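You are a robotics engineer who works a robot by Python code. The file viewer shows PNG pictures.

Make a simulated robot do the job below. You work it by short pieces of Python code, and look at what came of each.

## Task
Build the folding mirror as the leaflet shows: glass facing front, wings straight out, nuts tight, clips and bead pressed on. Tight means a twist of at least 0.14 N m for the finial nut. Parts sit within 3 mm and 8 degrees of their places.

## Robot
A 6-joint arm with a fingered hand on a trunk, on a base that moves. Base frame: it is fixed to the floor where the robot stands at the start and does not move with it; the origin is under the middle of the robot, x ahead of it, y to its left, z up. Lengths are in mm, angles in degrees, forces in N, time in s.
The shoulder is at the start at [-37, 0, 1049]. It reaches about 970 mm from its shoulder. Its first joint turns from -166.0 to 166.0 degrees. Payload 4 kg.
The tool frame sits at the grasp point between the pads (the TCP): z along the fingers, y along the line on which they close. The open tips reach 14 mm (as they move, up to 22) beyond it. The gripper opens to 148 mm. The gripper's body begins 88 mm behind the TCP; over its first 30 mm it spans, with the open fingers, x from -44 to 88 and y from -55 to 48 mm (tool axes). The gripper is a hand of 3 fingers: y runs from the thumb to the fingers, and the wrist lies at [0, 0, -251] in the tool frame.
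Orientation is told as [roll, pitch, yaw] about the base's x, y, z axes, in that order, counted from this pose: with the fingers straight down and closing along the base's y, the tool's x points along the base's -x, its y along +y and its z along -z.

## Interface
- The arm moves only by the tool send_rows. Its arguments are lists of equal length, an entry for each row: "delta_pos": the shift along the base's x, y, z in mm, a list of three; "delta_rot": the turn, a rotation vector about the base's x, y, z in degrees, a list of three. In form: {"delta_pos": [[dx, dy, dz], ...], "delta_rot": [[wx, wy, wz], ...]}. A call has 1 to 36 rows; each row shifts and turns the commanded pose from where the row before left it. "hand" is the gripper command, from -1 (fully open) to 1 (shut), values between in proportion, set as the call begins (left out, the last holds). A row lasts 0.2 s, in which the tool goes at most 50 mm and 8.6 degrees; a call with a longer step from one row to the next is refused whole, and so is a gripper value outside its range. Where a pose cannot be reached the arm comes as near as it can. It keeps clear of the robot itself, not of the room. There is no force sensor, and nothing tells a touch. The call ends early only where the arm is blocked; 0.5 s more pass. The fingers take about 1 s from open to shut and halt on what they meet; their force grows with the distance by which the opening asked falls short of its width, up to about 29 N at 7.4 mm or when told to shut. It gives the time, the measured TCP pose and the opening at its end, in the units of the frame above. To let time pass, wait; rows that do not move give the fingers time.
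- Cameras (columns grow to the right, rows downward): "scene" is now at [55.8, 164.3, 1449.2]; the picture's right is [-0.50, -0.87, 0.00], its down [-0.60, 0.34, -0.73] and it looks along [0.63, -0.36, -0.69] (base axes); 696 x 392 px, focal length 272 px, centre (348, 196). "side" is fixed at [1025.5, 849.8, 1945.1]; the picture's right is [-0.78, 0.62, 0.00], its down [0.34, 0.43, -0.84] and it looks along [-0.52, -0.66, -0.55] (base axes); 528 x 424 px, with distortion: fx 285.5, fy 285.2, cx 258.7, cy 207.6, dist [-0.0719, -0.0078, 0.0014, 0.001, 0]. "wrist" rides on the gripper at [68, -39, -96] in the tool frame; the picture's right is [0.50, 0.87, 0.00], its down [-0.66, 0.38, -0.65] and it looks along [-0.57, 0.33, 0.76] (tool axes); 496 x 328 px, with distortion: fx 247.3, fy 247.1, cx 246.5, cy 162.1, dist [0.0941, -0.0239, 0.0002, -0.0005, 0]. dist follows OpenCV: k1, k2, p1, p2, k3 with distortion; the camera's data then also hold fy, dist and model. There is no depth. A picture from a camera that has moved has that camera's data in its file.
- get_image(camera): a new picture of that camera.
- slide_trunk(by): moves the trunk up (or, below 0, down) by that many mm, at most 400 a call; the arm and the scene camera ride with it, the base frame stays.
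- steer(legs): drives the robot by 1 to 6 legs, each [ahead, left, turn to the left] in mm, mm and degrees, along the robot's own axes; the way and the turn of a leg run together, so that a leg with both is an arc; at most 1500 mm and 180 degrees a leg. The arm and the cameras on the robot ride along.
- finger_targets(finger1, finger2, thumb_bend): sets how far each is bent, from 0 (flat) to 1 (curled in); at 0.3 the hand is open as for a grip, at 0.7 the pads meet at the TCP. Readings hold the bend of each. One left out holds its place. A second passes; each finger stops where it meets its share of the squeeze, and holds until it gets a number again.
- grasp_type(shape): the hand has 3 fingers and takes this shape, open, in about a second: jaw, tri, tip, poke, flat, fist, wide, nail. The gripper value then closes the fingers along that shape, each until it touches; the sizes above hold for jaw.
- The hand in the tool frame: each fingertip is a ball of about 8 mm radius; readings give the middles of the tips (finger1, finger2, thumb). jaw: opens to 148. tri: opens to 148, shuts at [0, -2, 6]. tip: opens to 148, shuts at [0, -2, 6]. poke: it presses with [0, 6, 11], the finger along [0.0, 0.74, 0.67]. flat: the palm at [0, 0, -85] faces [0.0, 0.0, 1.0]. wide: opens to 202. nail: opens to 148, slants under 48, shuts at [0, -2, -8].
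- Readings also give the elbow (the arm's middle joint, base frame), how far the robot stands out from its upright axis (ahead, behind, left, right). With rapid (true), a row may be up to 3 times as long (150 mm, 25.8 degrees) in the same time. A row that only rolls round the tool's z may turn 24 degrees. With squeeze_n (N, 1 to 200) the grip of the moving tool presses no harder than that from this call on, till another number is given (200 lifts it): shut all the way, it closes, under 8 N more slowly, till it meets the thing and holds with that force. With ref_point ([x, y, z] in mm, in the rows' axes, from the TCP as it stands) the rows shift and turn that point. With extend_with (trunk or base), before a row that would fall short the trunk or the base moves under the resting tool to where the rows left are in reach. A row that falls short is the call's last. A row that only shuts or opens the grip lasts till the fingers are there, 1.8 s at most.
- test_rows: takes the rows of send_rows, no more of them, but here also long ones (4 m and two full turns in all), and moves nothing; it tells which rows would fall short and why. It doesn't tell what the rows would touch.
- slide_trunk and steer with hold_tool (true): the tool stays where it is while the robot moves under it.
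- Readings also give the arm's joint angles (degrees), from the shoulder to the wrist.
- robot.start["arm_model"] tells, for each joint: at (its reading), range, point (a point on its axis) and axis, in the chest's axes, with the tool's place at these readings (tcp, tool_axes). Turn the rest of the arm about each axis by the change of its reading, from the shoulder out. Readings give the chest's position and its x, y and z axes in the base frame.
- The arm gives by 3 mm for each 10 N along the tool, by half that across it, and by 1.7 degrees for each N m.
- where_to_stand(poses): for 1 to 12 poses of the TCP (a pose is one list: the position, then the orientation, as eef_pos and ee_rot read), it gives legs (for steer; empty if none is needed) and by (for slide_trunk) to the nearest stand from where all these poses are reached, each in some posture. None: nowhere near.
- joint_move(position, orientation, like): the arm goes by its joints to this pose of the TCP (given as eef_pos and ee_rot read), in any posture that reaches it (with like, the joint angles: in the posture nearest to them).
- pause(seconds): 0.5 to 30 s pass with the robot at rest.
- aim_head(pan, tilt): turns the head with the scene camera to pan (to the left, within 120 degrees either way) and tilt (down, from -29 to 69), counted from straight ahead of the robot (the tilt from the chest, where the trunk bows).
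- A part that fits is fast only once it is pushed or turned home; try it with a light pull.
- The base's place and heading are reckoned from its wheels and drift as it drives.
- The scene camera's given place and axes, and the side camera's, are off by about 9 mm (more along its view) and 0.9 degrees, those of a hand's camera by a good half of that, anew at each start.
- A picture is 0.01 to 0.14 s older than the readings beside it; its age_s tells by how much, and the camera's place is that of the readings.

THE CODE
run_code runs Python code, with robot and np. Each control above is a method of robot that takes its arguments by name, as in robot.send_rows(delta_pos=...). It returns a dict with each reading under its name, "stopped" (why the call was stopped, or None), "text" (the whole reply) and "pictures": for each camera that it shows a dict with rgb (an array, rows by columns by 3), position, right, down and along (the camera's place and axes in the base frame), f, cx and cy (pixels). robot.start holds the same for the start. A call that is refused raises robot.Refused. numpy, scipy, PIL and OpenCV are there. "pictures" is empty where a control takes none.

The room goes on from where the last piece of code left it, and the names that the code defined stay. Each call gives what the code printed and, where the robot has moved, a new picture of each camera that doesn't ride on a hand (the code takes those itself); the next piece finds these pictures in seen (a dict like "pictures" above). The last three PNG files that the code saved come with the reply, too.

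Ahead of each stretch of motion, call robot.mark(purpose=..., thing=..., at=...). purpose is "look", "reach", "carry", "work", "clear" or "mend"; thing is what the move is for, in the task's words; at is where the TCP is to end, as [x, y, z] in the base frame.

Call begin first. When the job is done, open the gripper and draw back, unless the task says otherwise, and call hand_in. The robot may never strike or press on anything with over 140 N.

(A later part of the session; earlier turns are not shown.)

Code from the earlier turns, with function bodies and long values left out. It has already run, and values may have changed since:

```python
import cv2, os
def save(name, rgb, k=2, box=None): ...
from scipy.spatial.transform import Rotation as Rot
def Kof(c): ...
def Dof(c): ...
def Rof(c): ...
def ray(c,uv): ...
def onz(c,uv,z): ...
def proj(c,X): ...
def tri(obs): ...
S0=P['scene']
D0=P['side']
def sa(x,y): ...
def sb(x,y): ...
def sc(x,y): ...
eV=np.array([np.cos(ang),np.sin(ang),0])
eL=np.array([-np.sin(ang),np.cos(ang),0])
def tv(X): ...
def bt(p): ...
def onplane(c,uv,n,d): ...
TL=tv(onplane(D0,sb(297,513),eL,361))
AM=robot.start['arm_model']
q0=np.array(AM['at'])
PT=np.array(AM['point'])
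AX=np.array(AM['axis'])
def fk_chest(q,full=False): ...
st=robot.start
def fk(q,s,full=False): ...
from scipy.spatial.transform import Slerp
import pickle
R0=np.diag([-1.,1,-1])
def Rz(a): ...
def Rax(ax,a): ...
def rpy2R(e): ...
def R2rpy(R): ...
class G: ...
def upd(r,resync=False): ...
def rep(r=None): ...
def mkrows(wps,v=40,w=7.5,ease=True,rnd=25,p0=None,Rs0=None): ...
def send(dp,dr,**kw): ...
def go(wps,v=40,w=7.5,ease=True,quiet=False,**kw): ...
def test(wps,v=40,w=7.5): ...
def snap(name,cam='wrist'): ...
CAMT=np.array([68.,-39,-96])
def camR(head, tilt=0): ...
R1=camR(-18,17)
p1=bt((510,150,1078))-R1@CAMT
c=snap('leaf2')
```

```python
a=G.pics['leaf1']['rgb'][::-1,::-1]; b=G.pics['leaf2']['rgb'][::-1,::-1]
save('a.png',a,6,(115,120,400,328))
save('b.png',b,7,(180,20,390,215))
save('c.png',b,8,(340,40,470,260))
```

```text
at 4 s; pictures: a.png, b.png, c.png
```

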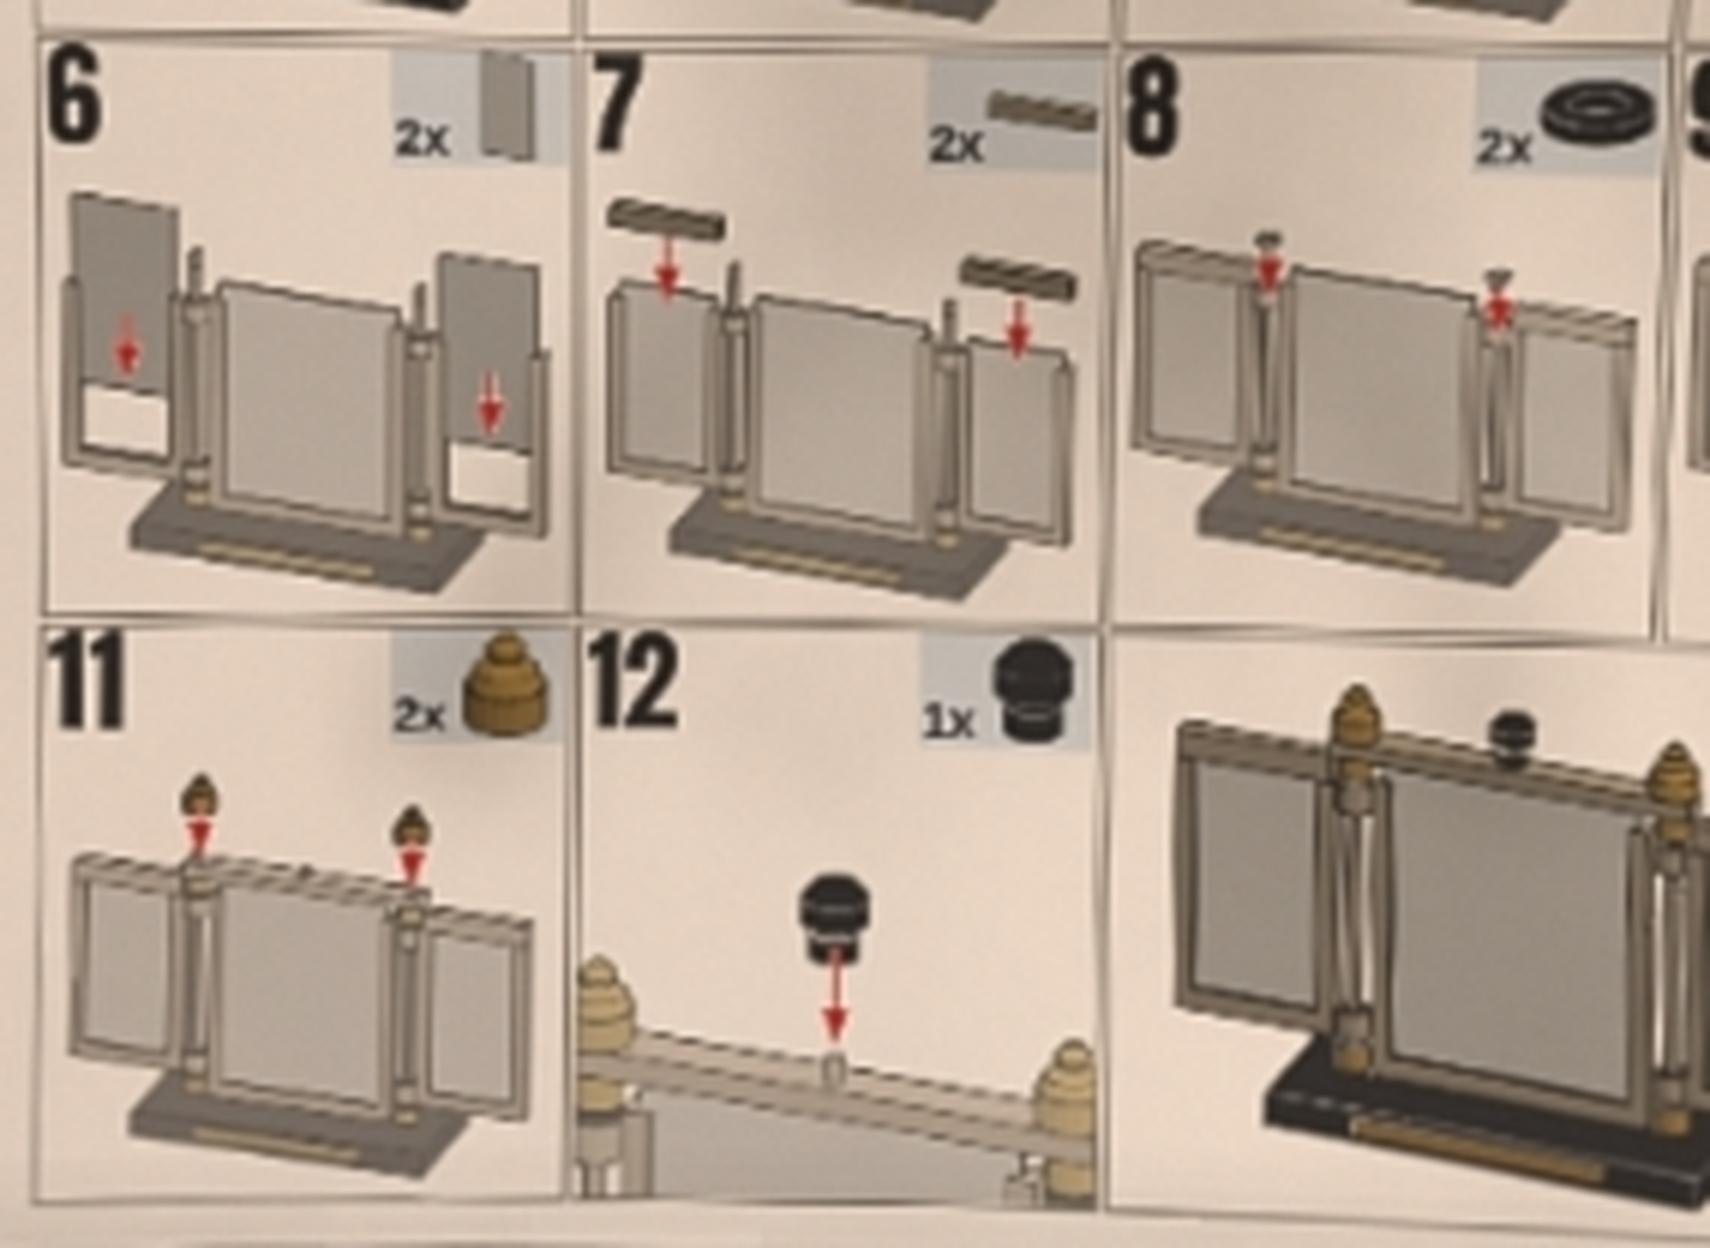

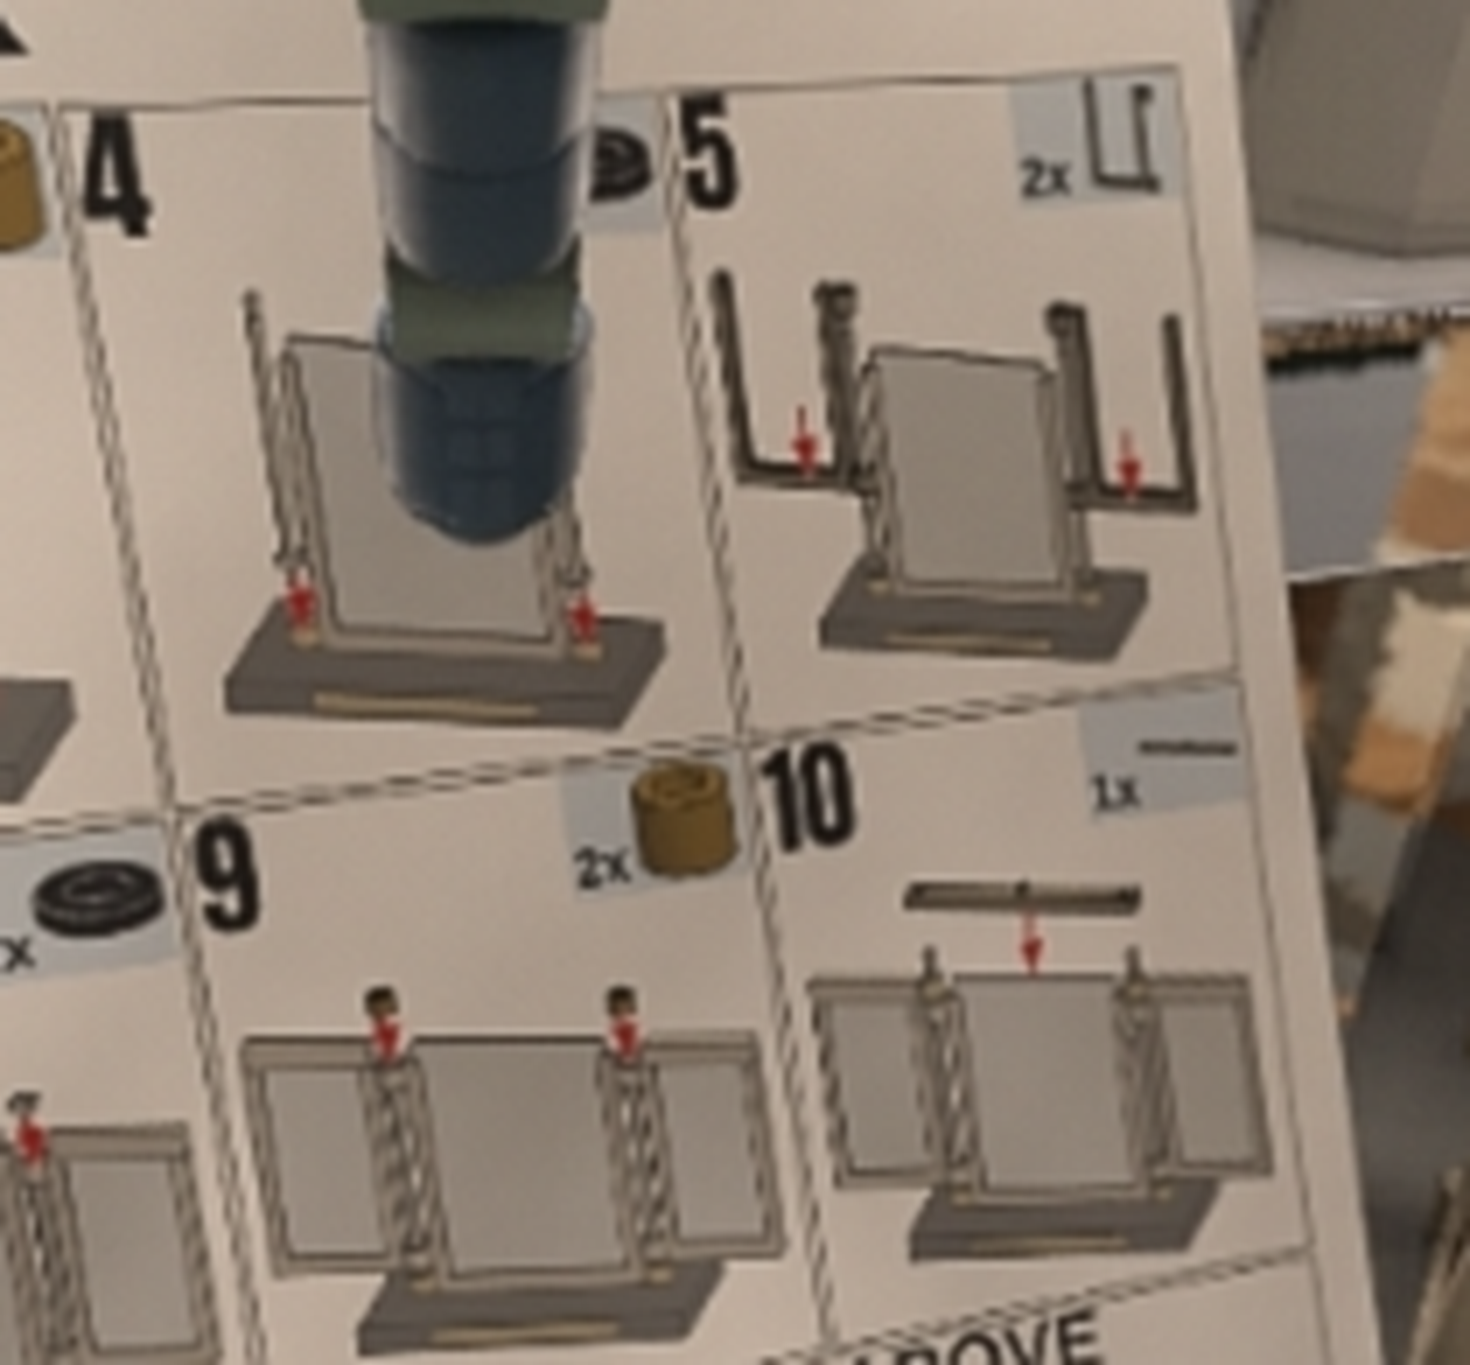

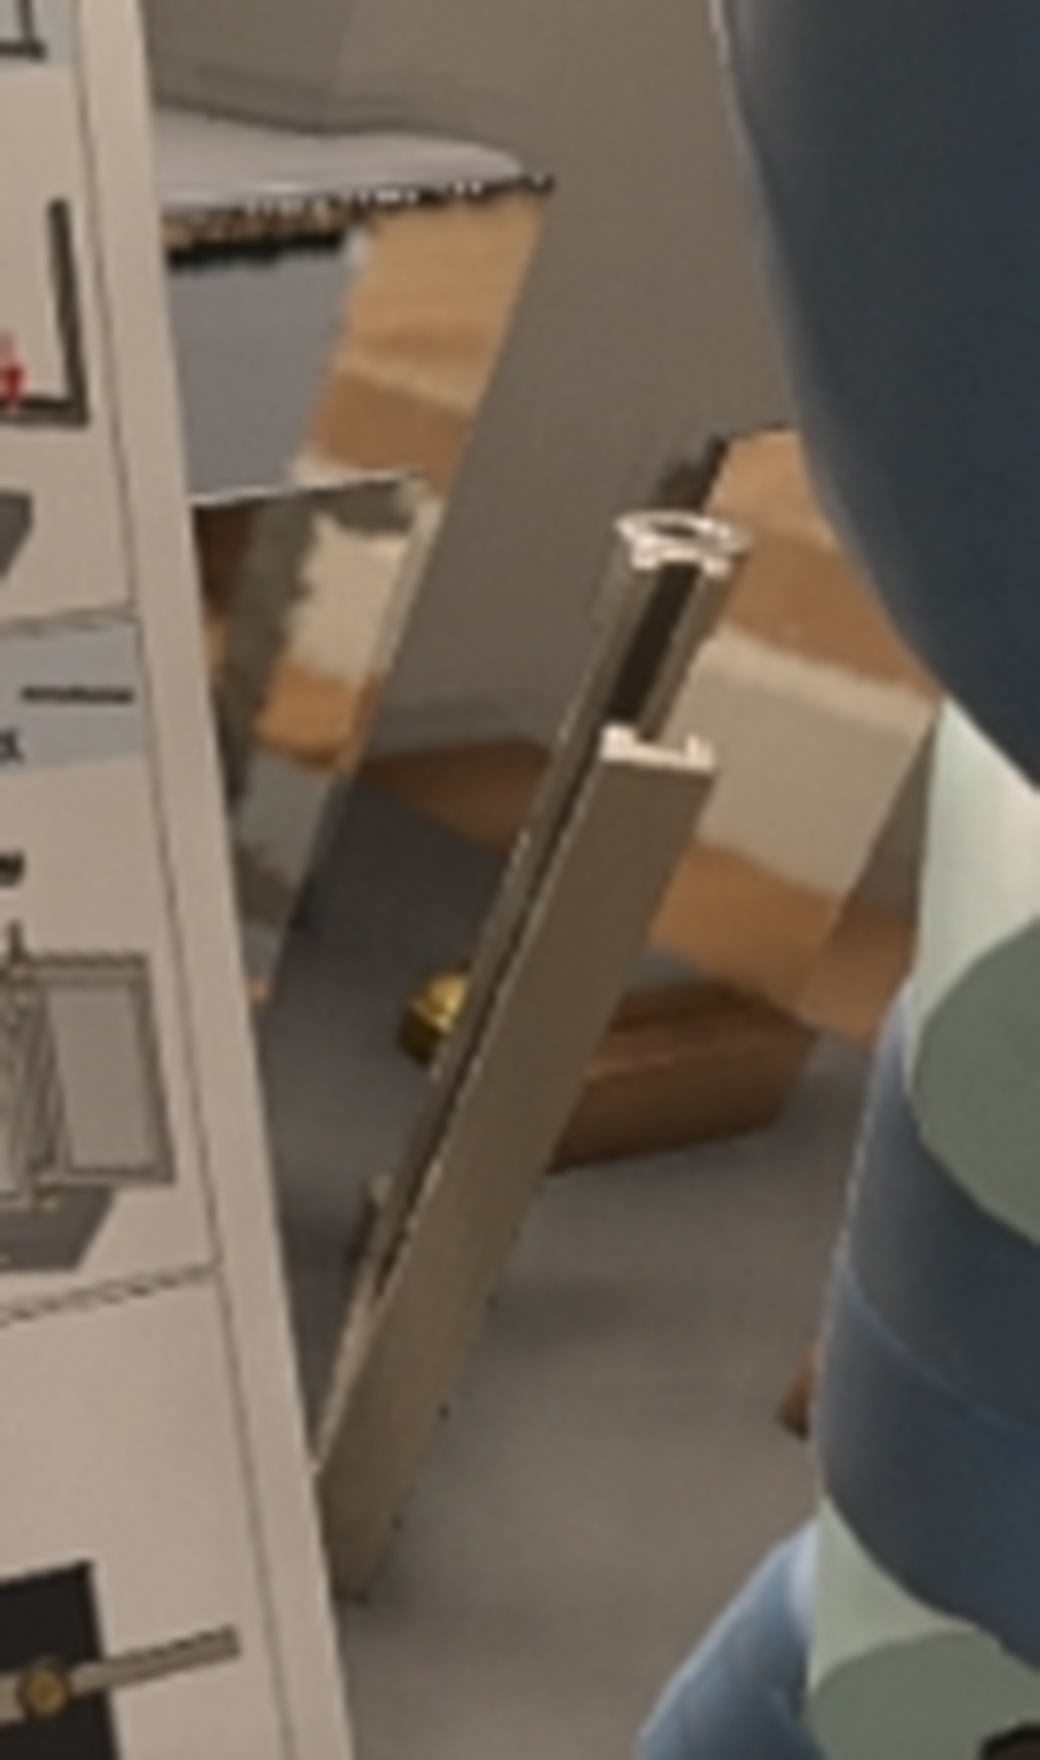

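```python
import time
def leg_to(V,L,head=-17.2):
    x,y,h=G.s['robot x, y, heading']; t=bt((V,L,0)); d=np.array([t[0]-x,t[1]-y]); th=head-h
    a=np.radians(h+th/2); k=np.sinc(np.radians(th)/2/np.pi)
    return [float((np.cos(a)*d[0]+np.sin(a)*d[1])/k), float((-np.sin(a)*d[0]+np.cos(a)*d[1])/k), float(th)]
robot.mark(purpose='reach',thing='centre glass',at=(G.p+[0,0,110]).tolist())
r=upd(robot.slide_trunk(by=110),True); print(r['text'])
print(leg_to(230,-40))
save('a.png', robot.get_image(camera='side')['pictures']['side']['rgb'], 4, (150,60,400,360))
```

```text
t: 6.0
eef_pos: [613.7, -66.7, 1117.6]
ee_rot: [8.8, -14.9, -66.1]
gripper_width: 148.0
shape: jaw
bend: [0.3, 0.3, 0.3]
fingertips: [[70.8, 40.6, 5.9], [-70.9, 39.8, 5.8], [0.0, -82.3, 5.8]]
joint angles: [2.5, 27.7, 0.0, 81.1, -11.4, 52.6, -21.6]
elbow: [223.5, -6.8, 1459.3]
trunk travel left (down, up): [-310.0, 7.0]
robot x, y, heading: [-1.0, -2.2, 0.2]
stands out: [693.0, 260.0, 361.0, 260.0]
chest position: [-40.3, -0.1, 1165.5]
chest axes: [[0.9968, 0.0, -0.08], [0.0, 1.0, 0.0], [0.08, 0.0, 0.9968]]
head pan, tilt: [-29.9, 43.5]
[222.82225971076963, -72.28354728821802, -17.4]
at 6 s; pictures: scene, side, a.png
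```

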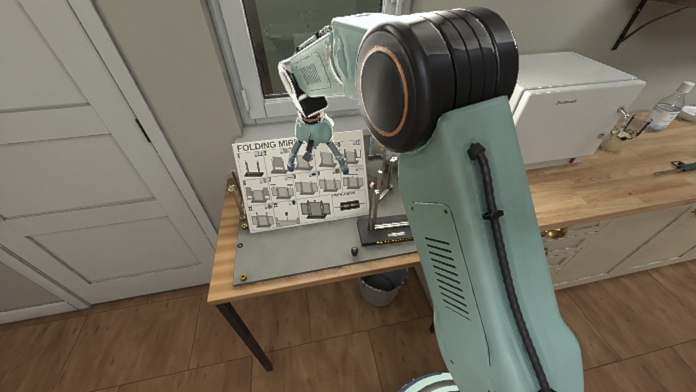

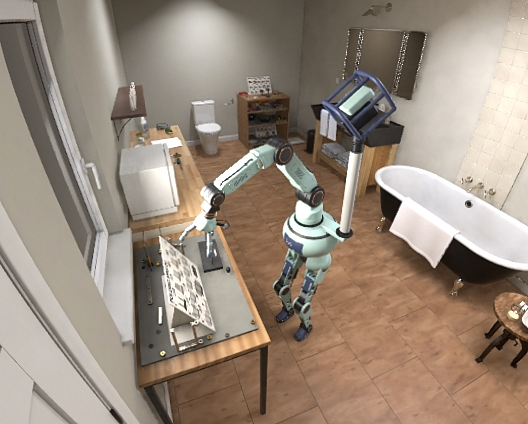

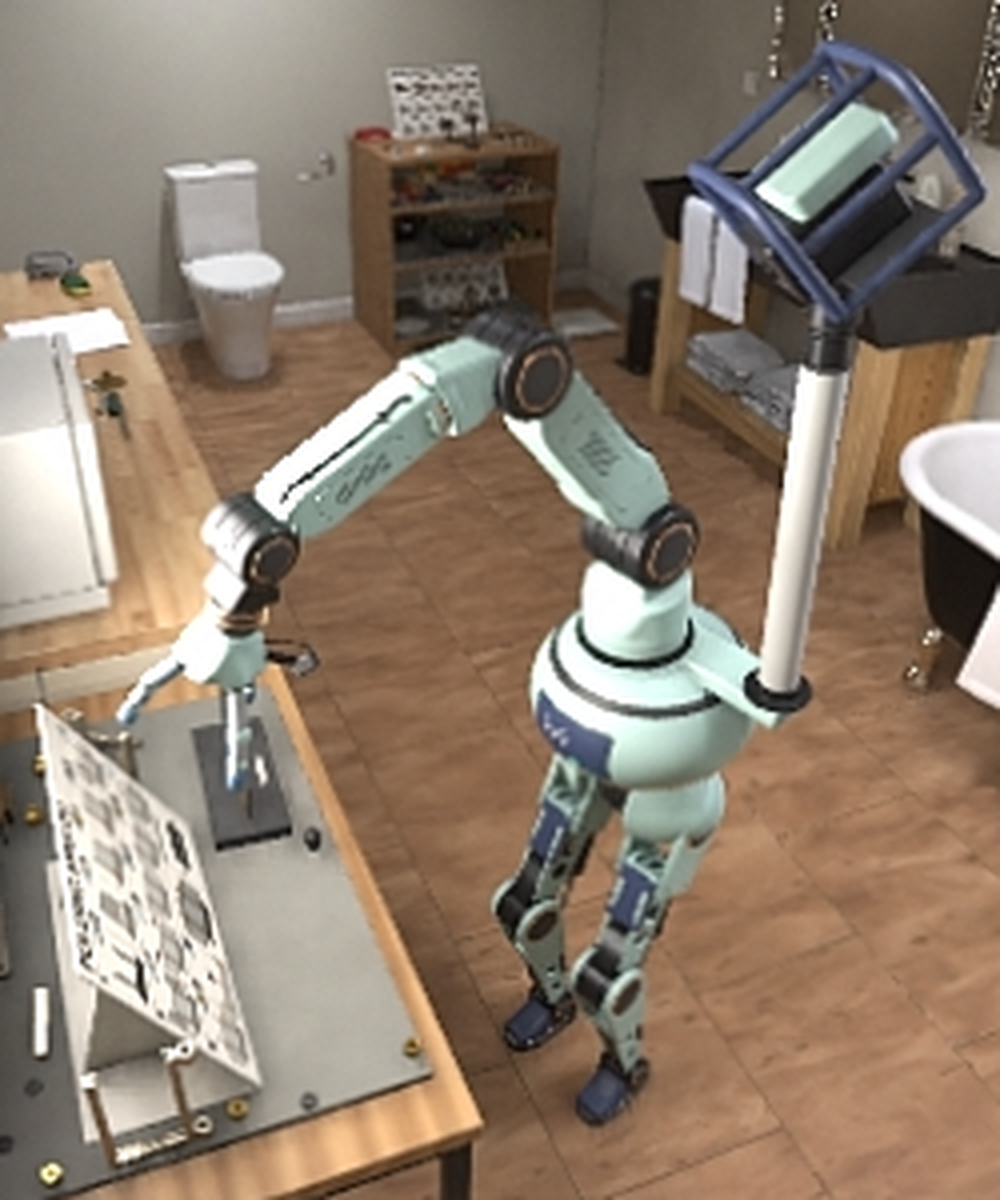

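```python
lg=leg_to(265,-20); print(lg)
r=upd(robot.steer(legs=[lg],hold_tool=True),True); print(r['text'])
c=snap('leaf3'); save('a.png',c['rgb'][::-1,::-1],3)
```

```text
[260.58972581857944, -57.75202159806094, -17.4]
t: 12.0
eef_pos: [611.3, -70.4, 1119.9]
ee_rot: [8.9, -14.9, -66.6]
gripper_width: 148.0
shape: jaw
bend: [0.3, 0.3, 0.3]
fingertips: [[70.8, 40.6, 5.9], [-70.9, 39.8, 5.8], [0.0, -82.3, 5.8]]
joint angles: [-31.4, -5.9, 0.0, 129.4, -22.7, 43.2, 4.5]
elbow: [263.6, -103.5, 1540.6]
trunk travel left (down, up): [-310.0, 7.0]
robot x, y, heading: [246.5, -99.9, -17.6]
stands out: [430.0, 260.0, 361.0, 260.0]
chest position: [207.3, -86.4, 1166.1]
chest axes: [[0.9507, -0.2994, -0.0808], [0.3004, 0.9538, -0.0002], [0.0771, -0.0241, 0.9967]]
head pan, tilt: [-29.9, 43.5]
at 12 s; pictures: scene, side, a.png
```

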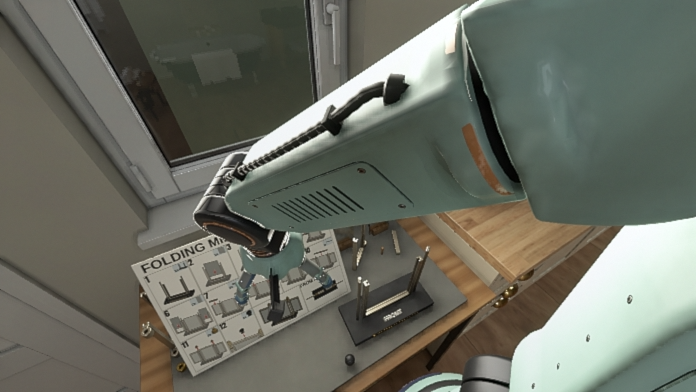

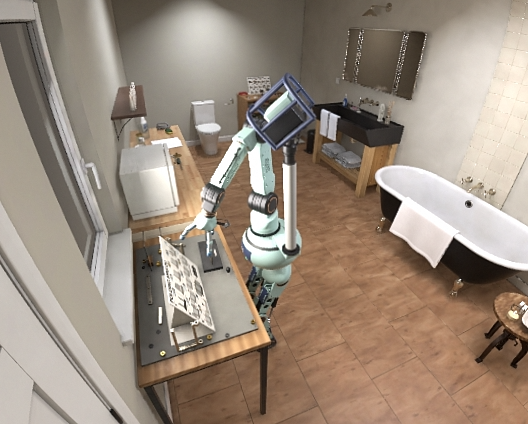

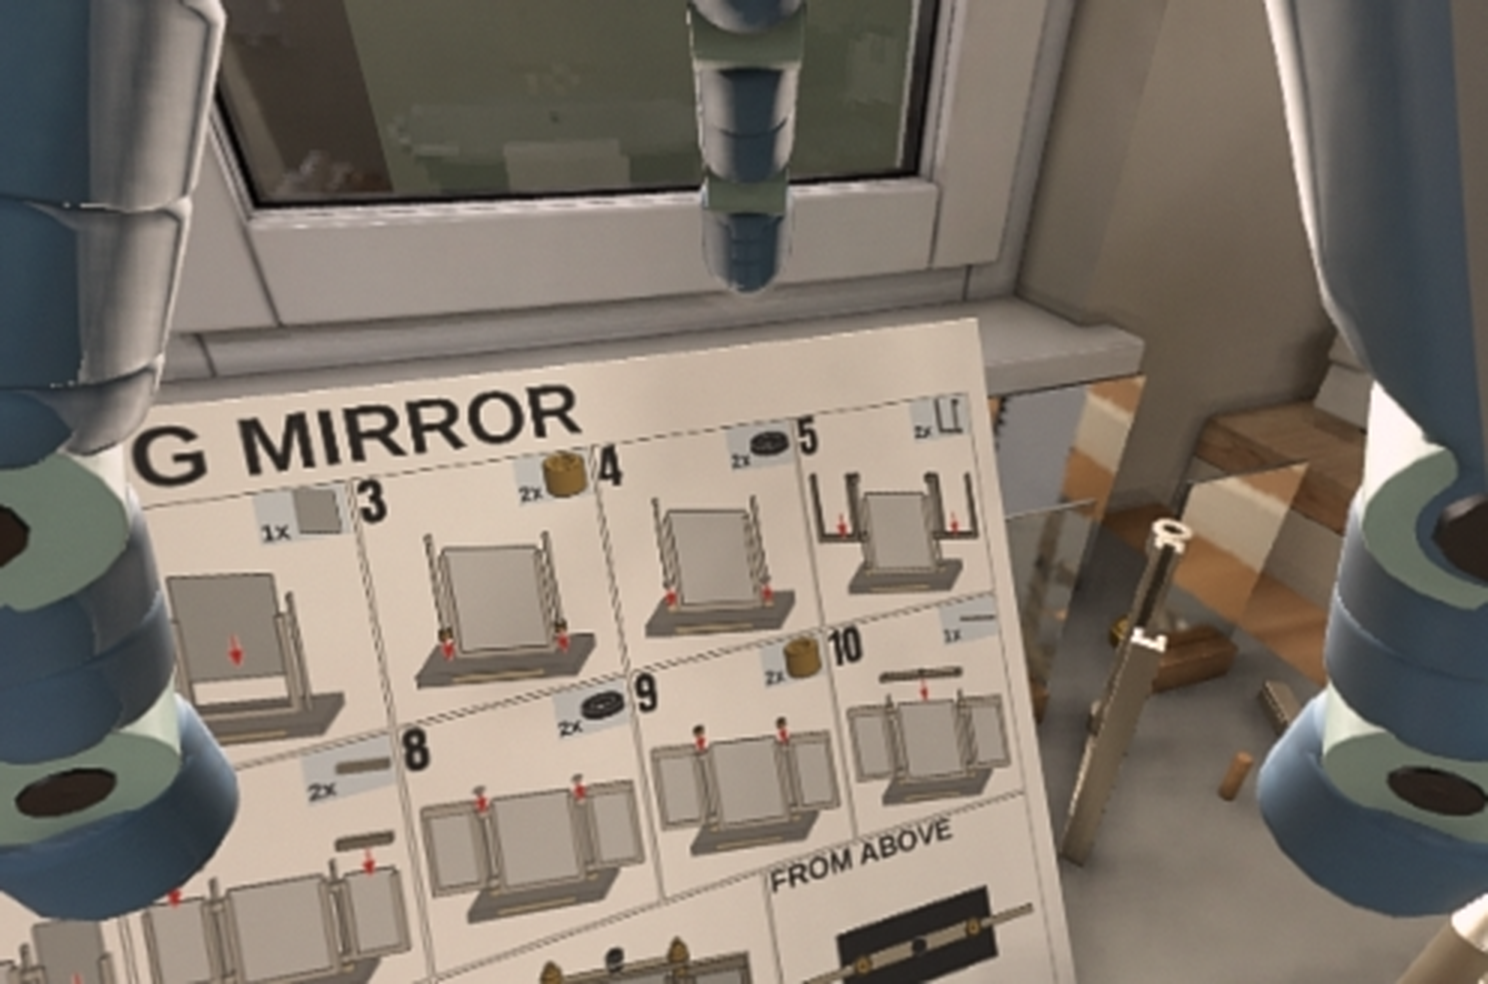

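```python
R1=camR(0,-5); p1=bt((465,-125,1200))-R1@CAMT
print(tv(p1),R2rpy(R1))
wp=[(bt((570,20,1130)),camR(-8,5)),(p1,R1)]
test(wp)
robot.mark(purpose='reach',thing='centre glass',at=p1.tolist())
go(wp)
c=snap('baseA'); save('a.png',c['rgb'][::-1,::-1],3)
```

```text
[ 534.7 -125.  1097.5] [ -2.5   4.3 -47.1]
8 every row is in reach
fingertips at the last pose, as now bent (base frame): [[456.0, -196.0, 1094.0], [552.0, -300.0, 1083.0], [414.0, -332.0, 1094.0]]
t 14.1 stop None | tcp [ 534.4 -123.1 1095. ] cmd [ 534.7 -125.  1097.5] rot [-2.3, 4.6, -47.3] w 148.0 q [19.5, -5.3, 0.0, 130.9, 0.0, 54.9, -79.8]
at 14 s; pictures: scene, side, a.png
```

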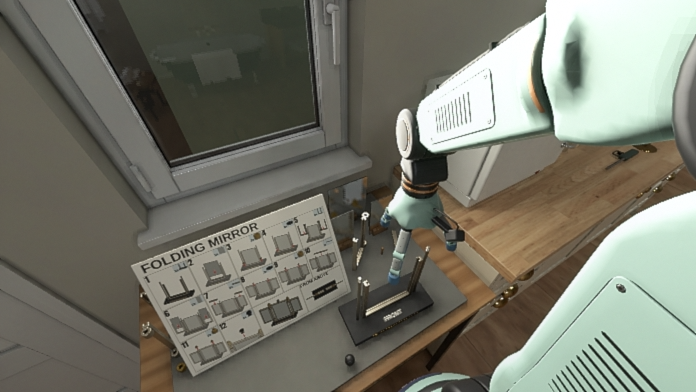

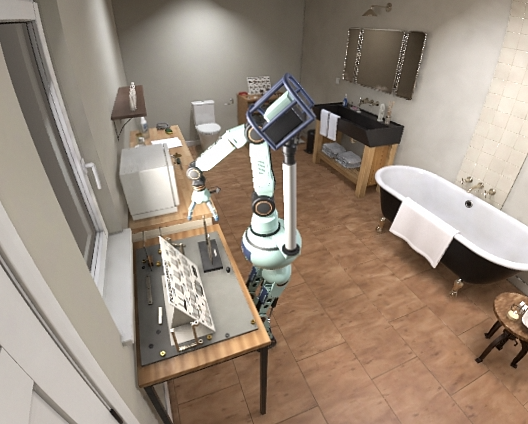

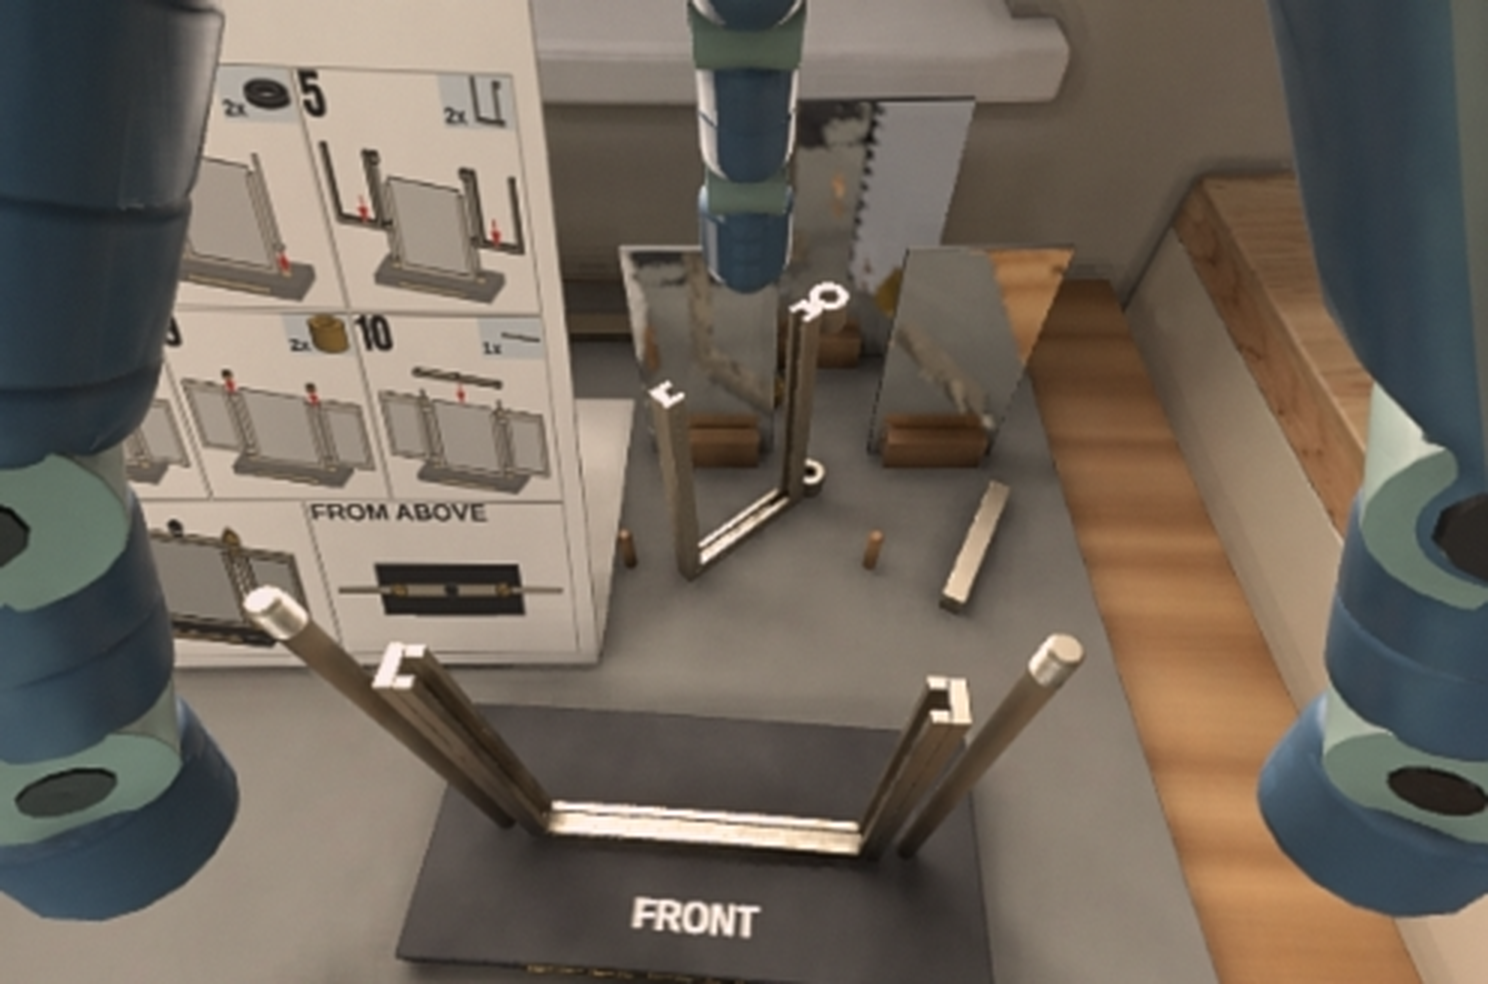

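```python
G.pics['sceneA']=dict(seen['scene'])
def f3(x,y,k=3,box=(0,0)): return (495-(box[0]+x/k-.5+0.5/k),327-(box[1]+y/k-.5+0.5/k))
c=G.pics['baseA']
print([tv(onz(c,f3(*p),z)) for p,z in [((263,600),1045),((1067,650),1045),((507,825),835),((907,853),835)]])
R1=camR(-10,-24); p1=bt((545,-118,1215))-R1@CAMT
print(tv(p1),R2rpy(R1))
test([(p1,R1)])
robot.mark(purpose='reach',thing='centre glass',at=p1.tolist())
go([(p1,R1)])
c=snap('baseB'); save('a.png',c['rgb'][::-1,::-1],3)
```

```text
[array([ 547.8,  -14.9, 1045. ]), array([ 534.6, -194.3, 1045. ]), array([544.9, -15.3, 835. ]), array([ 532.8, -193.9,  835. ])]
[ 577.1 -123.6 1095.4] [-12.5  20.7 -59.3]
5 every row is in reach
fingertips at the last pose, as now bent (base frame): [[512.0, -206.0, 1106.0], [580.0, -320.0, 1056.0], [447.0, -332.0, 1106.0]]
t 15.4 stop None | tcp [ 578.3 -123.4 1093.8] cmd [ 577.1 -123.6 1095.4] rot [-12.5, 20.7, -59.5] w 148.0 q [15.8, 12.9, 0.0, 111.3, -1.3, 75.2, -65.7]
at 15 s; pictures: scene, side, a.png
```

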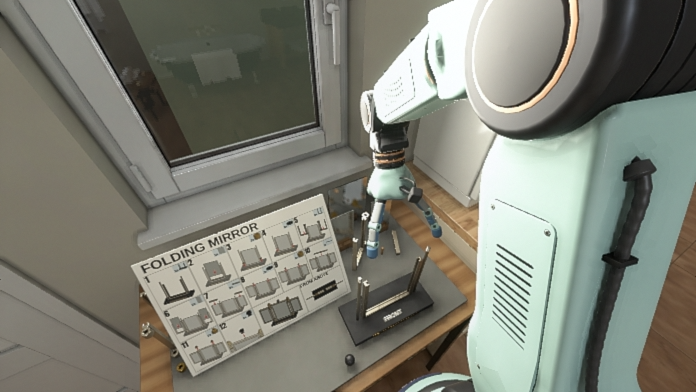

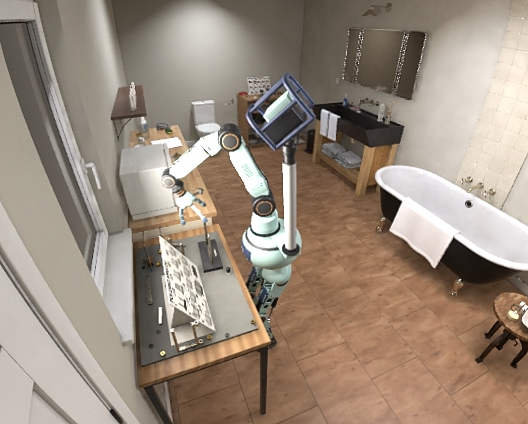

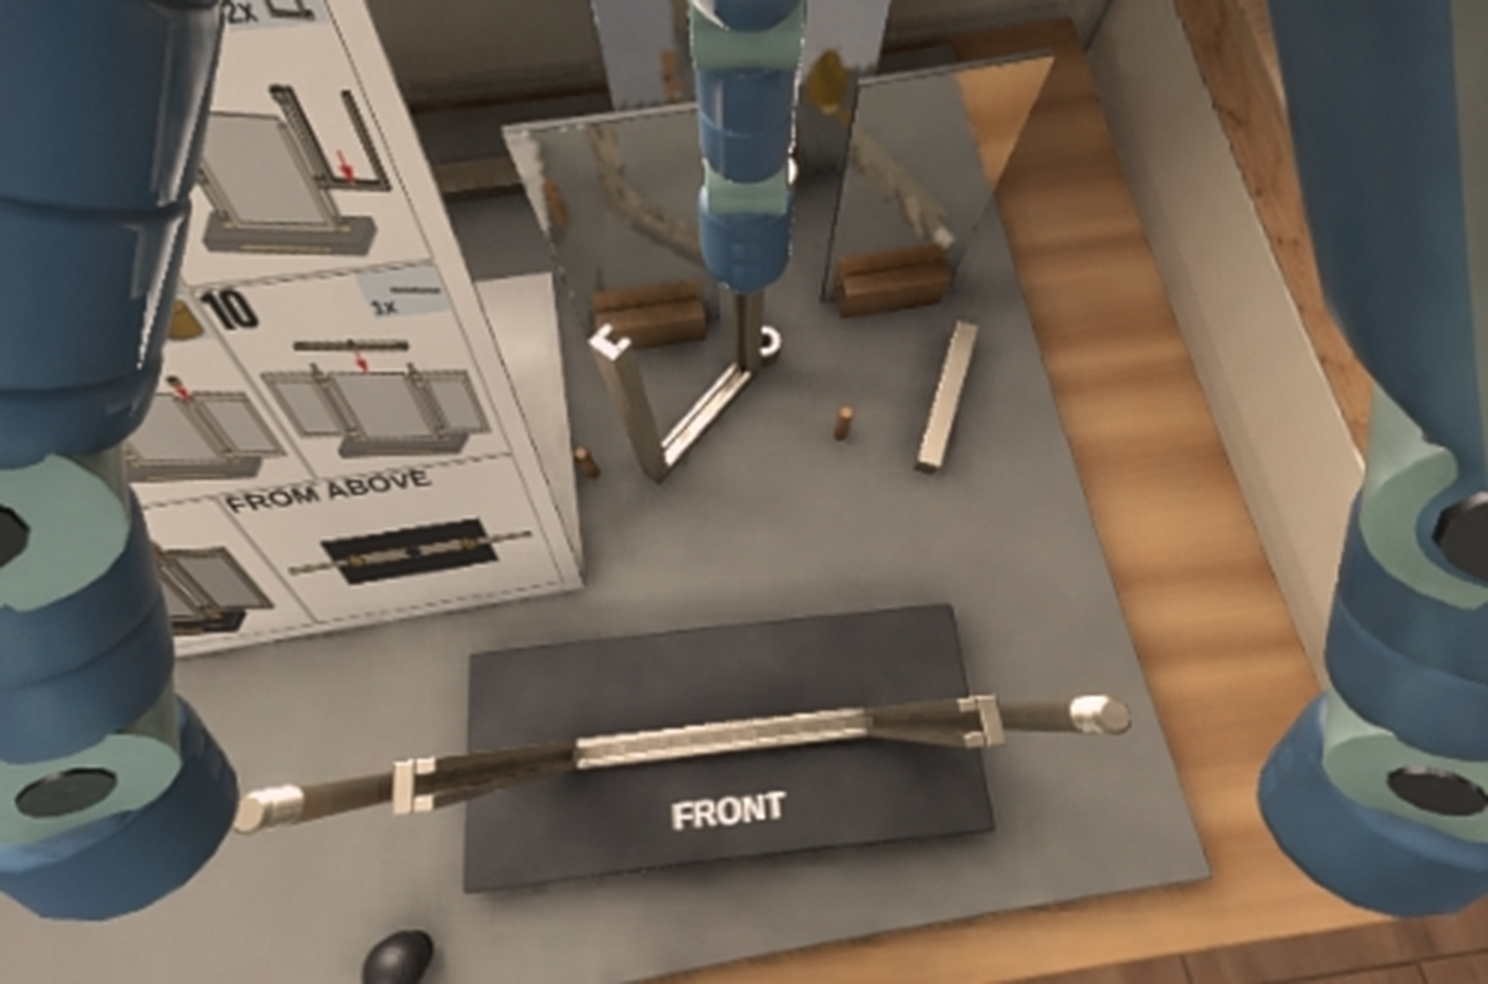

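```python
A=G.pics['baseA'];B=G.pics['baseB'];C=G.pics['leaf3']
pairs=dict(postL=((263,600),(247,815)),postR=((1067,650),(1116,716)),
 chLfo=((373,685),(396,813)),chLbo=((388,643),(393,763)),chRfo=((972,724),(1003,744)),chRbo=((965,679),(994,695)),
 baseFL=((397,957),(464,890)),wingTip=((667,394),(610,341)),wingFoot=((692,579),(660,481)),
 g2TL=((907,249),(858,84)),g2TR=((1075,245),(1054,55)),g1TL=((619,246),(503,128)),g2BL=((868,453),(822,298)),leafBR=((599,661),(583,586)),
 peg1=((875,536),(846,412)),peg2=((626,535),(583,455)),clipN=((954,598),(930,461)),clipF=((1000,485),(967,323)))
for k,(a,b) in pairs.items():
    X,e=tri([(A,f3(*a)),(B,f3(*b))]); print(k,tv(X),e)
X,e=tri([(A,f3(975,97)),(C,f3(1146,376))]); print('gC TR',tv(X),e)
X,e=tri([(A,f3(907,249)),(C,f3(1186,484))]); print('g2TL',tv(X),e)
X,e=tri([(A,f3(828,295)),(C,f3(1170,528))]); print('ring',tv(X),e)
X,e=tri([(A,f3(667,394)),(C,f3(1148,640))]); print('wingTip',tv(X),e)
```

```text
postL [ 547.9  -14.2 1044.9] [0.5, 0.5]
postR [ 534.9 -194.6 1044.3] [0.0, 0.0]
chLfo [ 541.4  -26.8 1009.5] [0.2, 0.2]
chLbo [ 553.3  -26.5 1009.1] [0.2, 0.2]
chRfo [ 530.3 -181.1 1008.9] [0.5, 0.5]
chRbo [ 542.3 -181.9 1008.6] [0.1, 0.1]
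baseFL [498.2  25.4 820. ] [0.6, 0.6]
wingTip [690.5 -89.4 962.3] [0.0, 0.0]
wingFoot [685.1 -90.1 808. ] [0.4, 0.4]
g2TL [ 787.  -204.7  964. ] [0.1, 0.1]
g2TR [ 781.6 -283.8  967.8] [0.5, 0.5]
g1TL [788.4 -60.  965.8] [0.1, 0.1]
g2BL [ 794.8 -208.6  791.8] [0.1, 0.1]
leafBR [631.1 -41.6 813.8] [0.7, 0.7]
peg1 [ 696.8 -197.5  837.2] [0.2, 0.2]
peg2 [695.1 -54.2 841.7] [0.4, 0.4]
clipN [ 666.7 -241.4  818.8] [0.2, 0.2]
clipF [ 747.7 -283.8  817.2] [0.2, 0.2]
gC TR [ 859.3 -241.2  997. ] [2.6, 2.6]
g2TL [ 776.9 -202.3  969.2] [1.7, 1.7]
ring [ 745.5 -162.1  968.1] [1.5, 1.5]
wingTip [682.5 -90.2 967.7] [2.1, 2.1]
at 15 s; pictures: none, as the robot has not moved
```

```python
R1=camR(-32,-16); p1=bt((752,-125,1225))-R1@CAMT
print(tv(p1),R2rpy(R1))
wp=[(p1,R1)]
test(wp)
robot.mark(purpose='reach',thing='centre glass',at=p1.tolist())
go(wp)
c=snap('rearA'); save('a.png',c['rgb'][::-1,::-1],3)
```

```text
[ 793.5 -150.9 1111.1] [ -8.1  13.8 -80. ]
7 every row is in reach
fingertips at the last pose, as now bent (base frame): [[740.0, -300.0, 1116.0], [764.0, -435.0, 1082.0], [633.0, -393.0, 1116.0]]
t 17.3 stop None | tcp [ 795.6 -149.2 1111. ] cmd [ 793.5 -150.9 1111.1] rot [-8.1, 14.1, -80.1] w 148.0 q [15.4, 38.2, 0.0, 63.7, 5.7, 89.2, -44.8]
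at 17 s; pictures: scene, side, a.png
```

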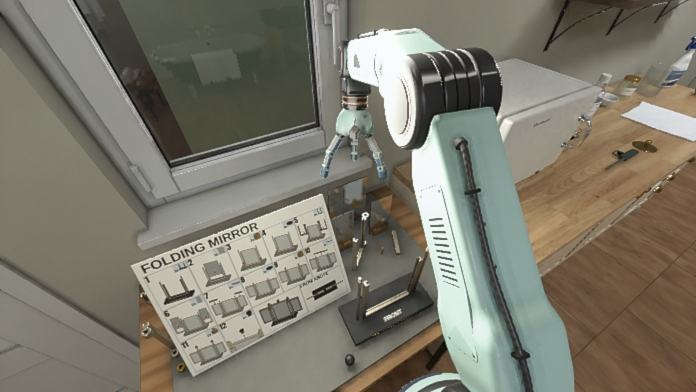

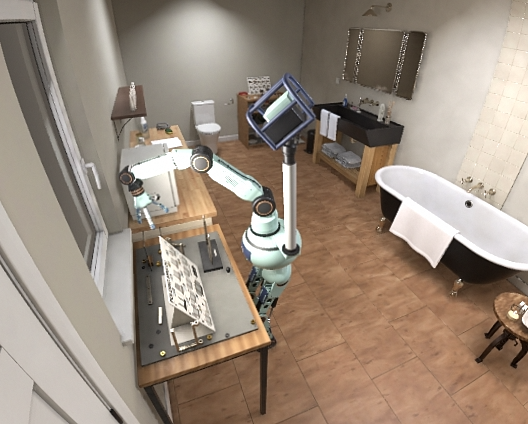

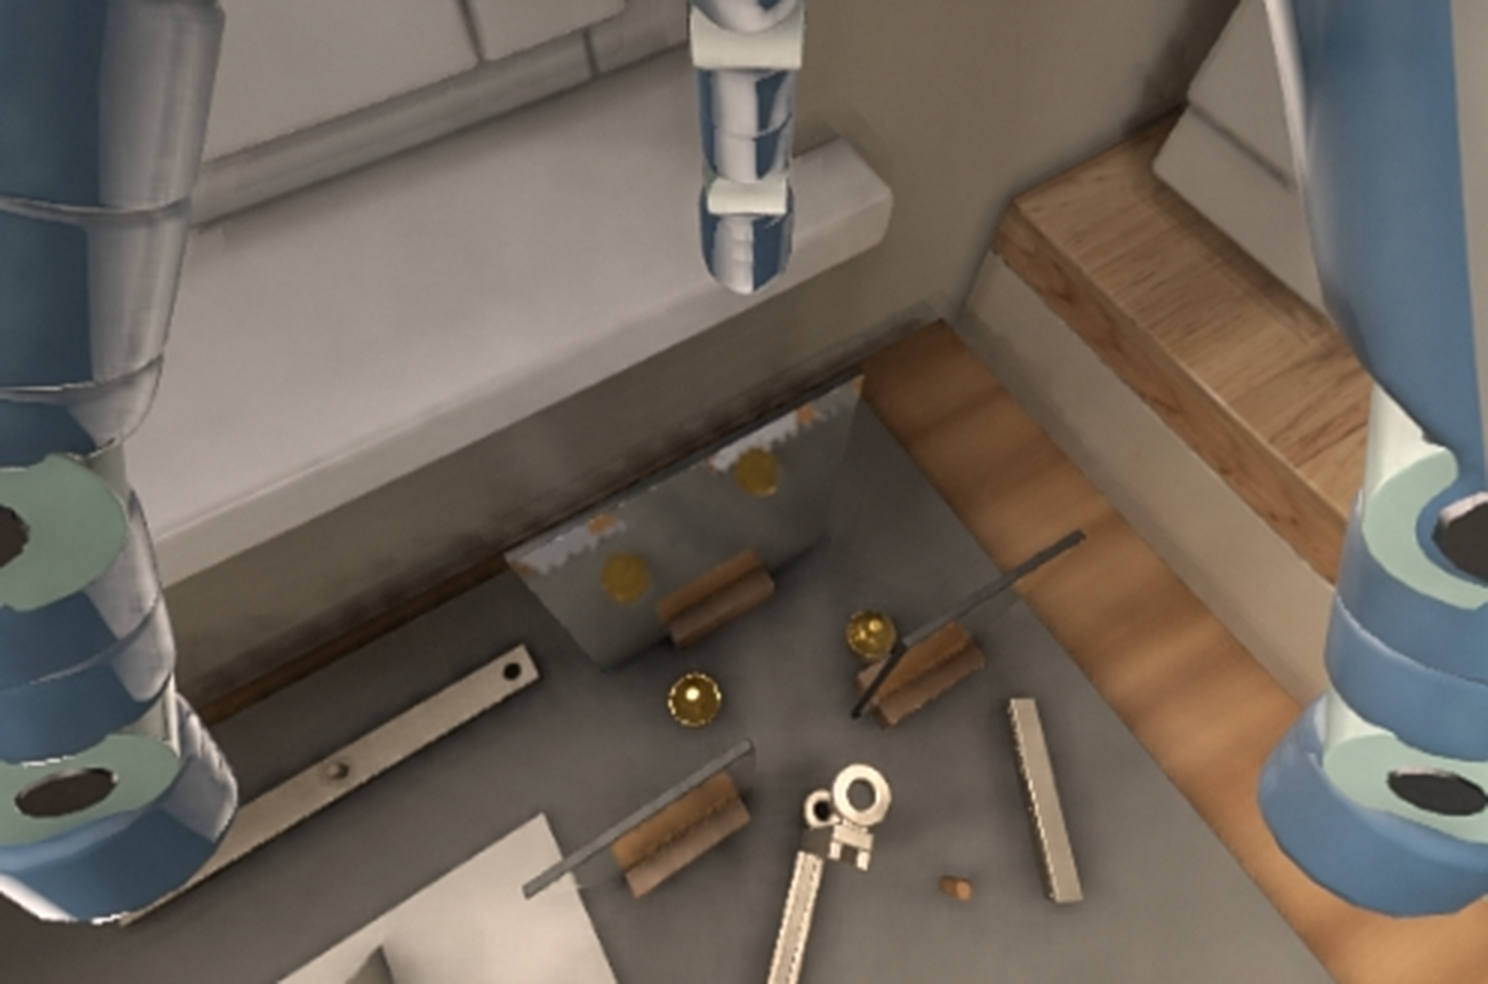

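```python
E=G.pics['rearA']
def T(name,*obs):
    X,e=tri([(G.pics[n],f3(*p)) for n,p in obs]); print(name,tv(X),e); return X
T('gC TR',('baseA',(975,97)),('rearA',(865,372)))
T('g2TL',('baseA',(907,249)),('baseB',(858,84)),('rearA',(905,646)))
T('g2TR',('baseA',(1075,245)),('baseB',(1054,55)),('rearA',(1082,536)))
T('g1TL',('baseA',(619,246)),('baseB',(503,128)),('rearA',(526,892)))
T('ring',('baseA',(828,295)),('rearA',(860,795)))
T('peg',('baseA',(875,536)),('baseB',(846,412)),('rearA',(962,890)))
T('sill top',('baseA',(1071,48)),('rearA',(892,195)))
T('sill bot',('baseA',(1057,98)),('rearA',(884,240)))
T('table BR',('baseA',(1112,280)),('baseB',(1073,17)),('rearA',(943,317)))
T('leaf foot',('baseA',(633,400)),('baseB',(551,272)),('rearA',(543,813)))
print('gC TL',tv(onz(E,f3(503,554),1000)),'BL',tv(onz(E,f3(605,671),812)),'BR',tv(onz(E,f3(828,538),812)))
for k,p,z in [('fin1',(694,699),825),('fin2',(871,634),825),('barhole',(512,671),820),('barpeg',(335,770),825)]: print(k,tv(onz(E,f3(*p),z)))
T('leafTR',('leaf3',(976,318)),('baseA',(527,0)))
save('a.png',E['rgb'][::-1,::-1],8,(150,110,330,250))
```

```text
gC TR [ 862.2 -241.6  998.3] [0.3, 0.3]
g2TL [ 777.1 -201.5  972.4] [1.1, 1.3, 0.6]
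g2TR [ 776.  -280.1  972.3] [1.3, 0.8, 1.1]
g1TL [778.8 -62.2 973.9] [1.0, 1.2, 0.4]
ring [ 747.1 -161.7  968.7] [0.6, 0.6]
peg [ 690.5 -194.8  849.1] [1.1, 1.5, 0.6]
sill top [ 934.8 -310.1  986.4] [1.1, 1.1]
sill bot [ 935.4 -312.2  958.7] [1.0, 1.0]
table BR [ 963.5 -415.   803. ] [1.7, 2.1, 0.8]
leaf foot [819.6 -45.6 822.3] [1.4, 1.8, 0.6]
gC TL [ 866.2 -101.6 1000. ] BL [ 866.9 -102.   812. ] BR [ 866.4 -250.5  812. ]
fin1 [ 825.7 -135.4  825. ]
fin2 [ 804.5 -234.4  825. ]
barhole [891.4 -60.8 820. ]
barpeg [891.8  30.1 825. ]
leafTR [ 772.1  -46.  1080.7] [2.2, 2.2]
at 17 s; pictures: a.png
```

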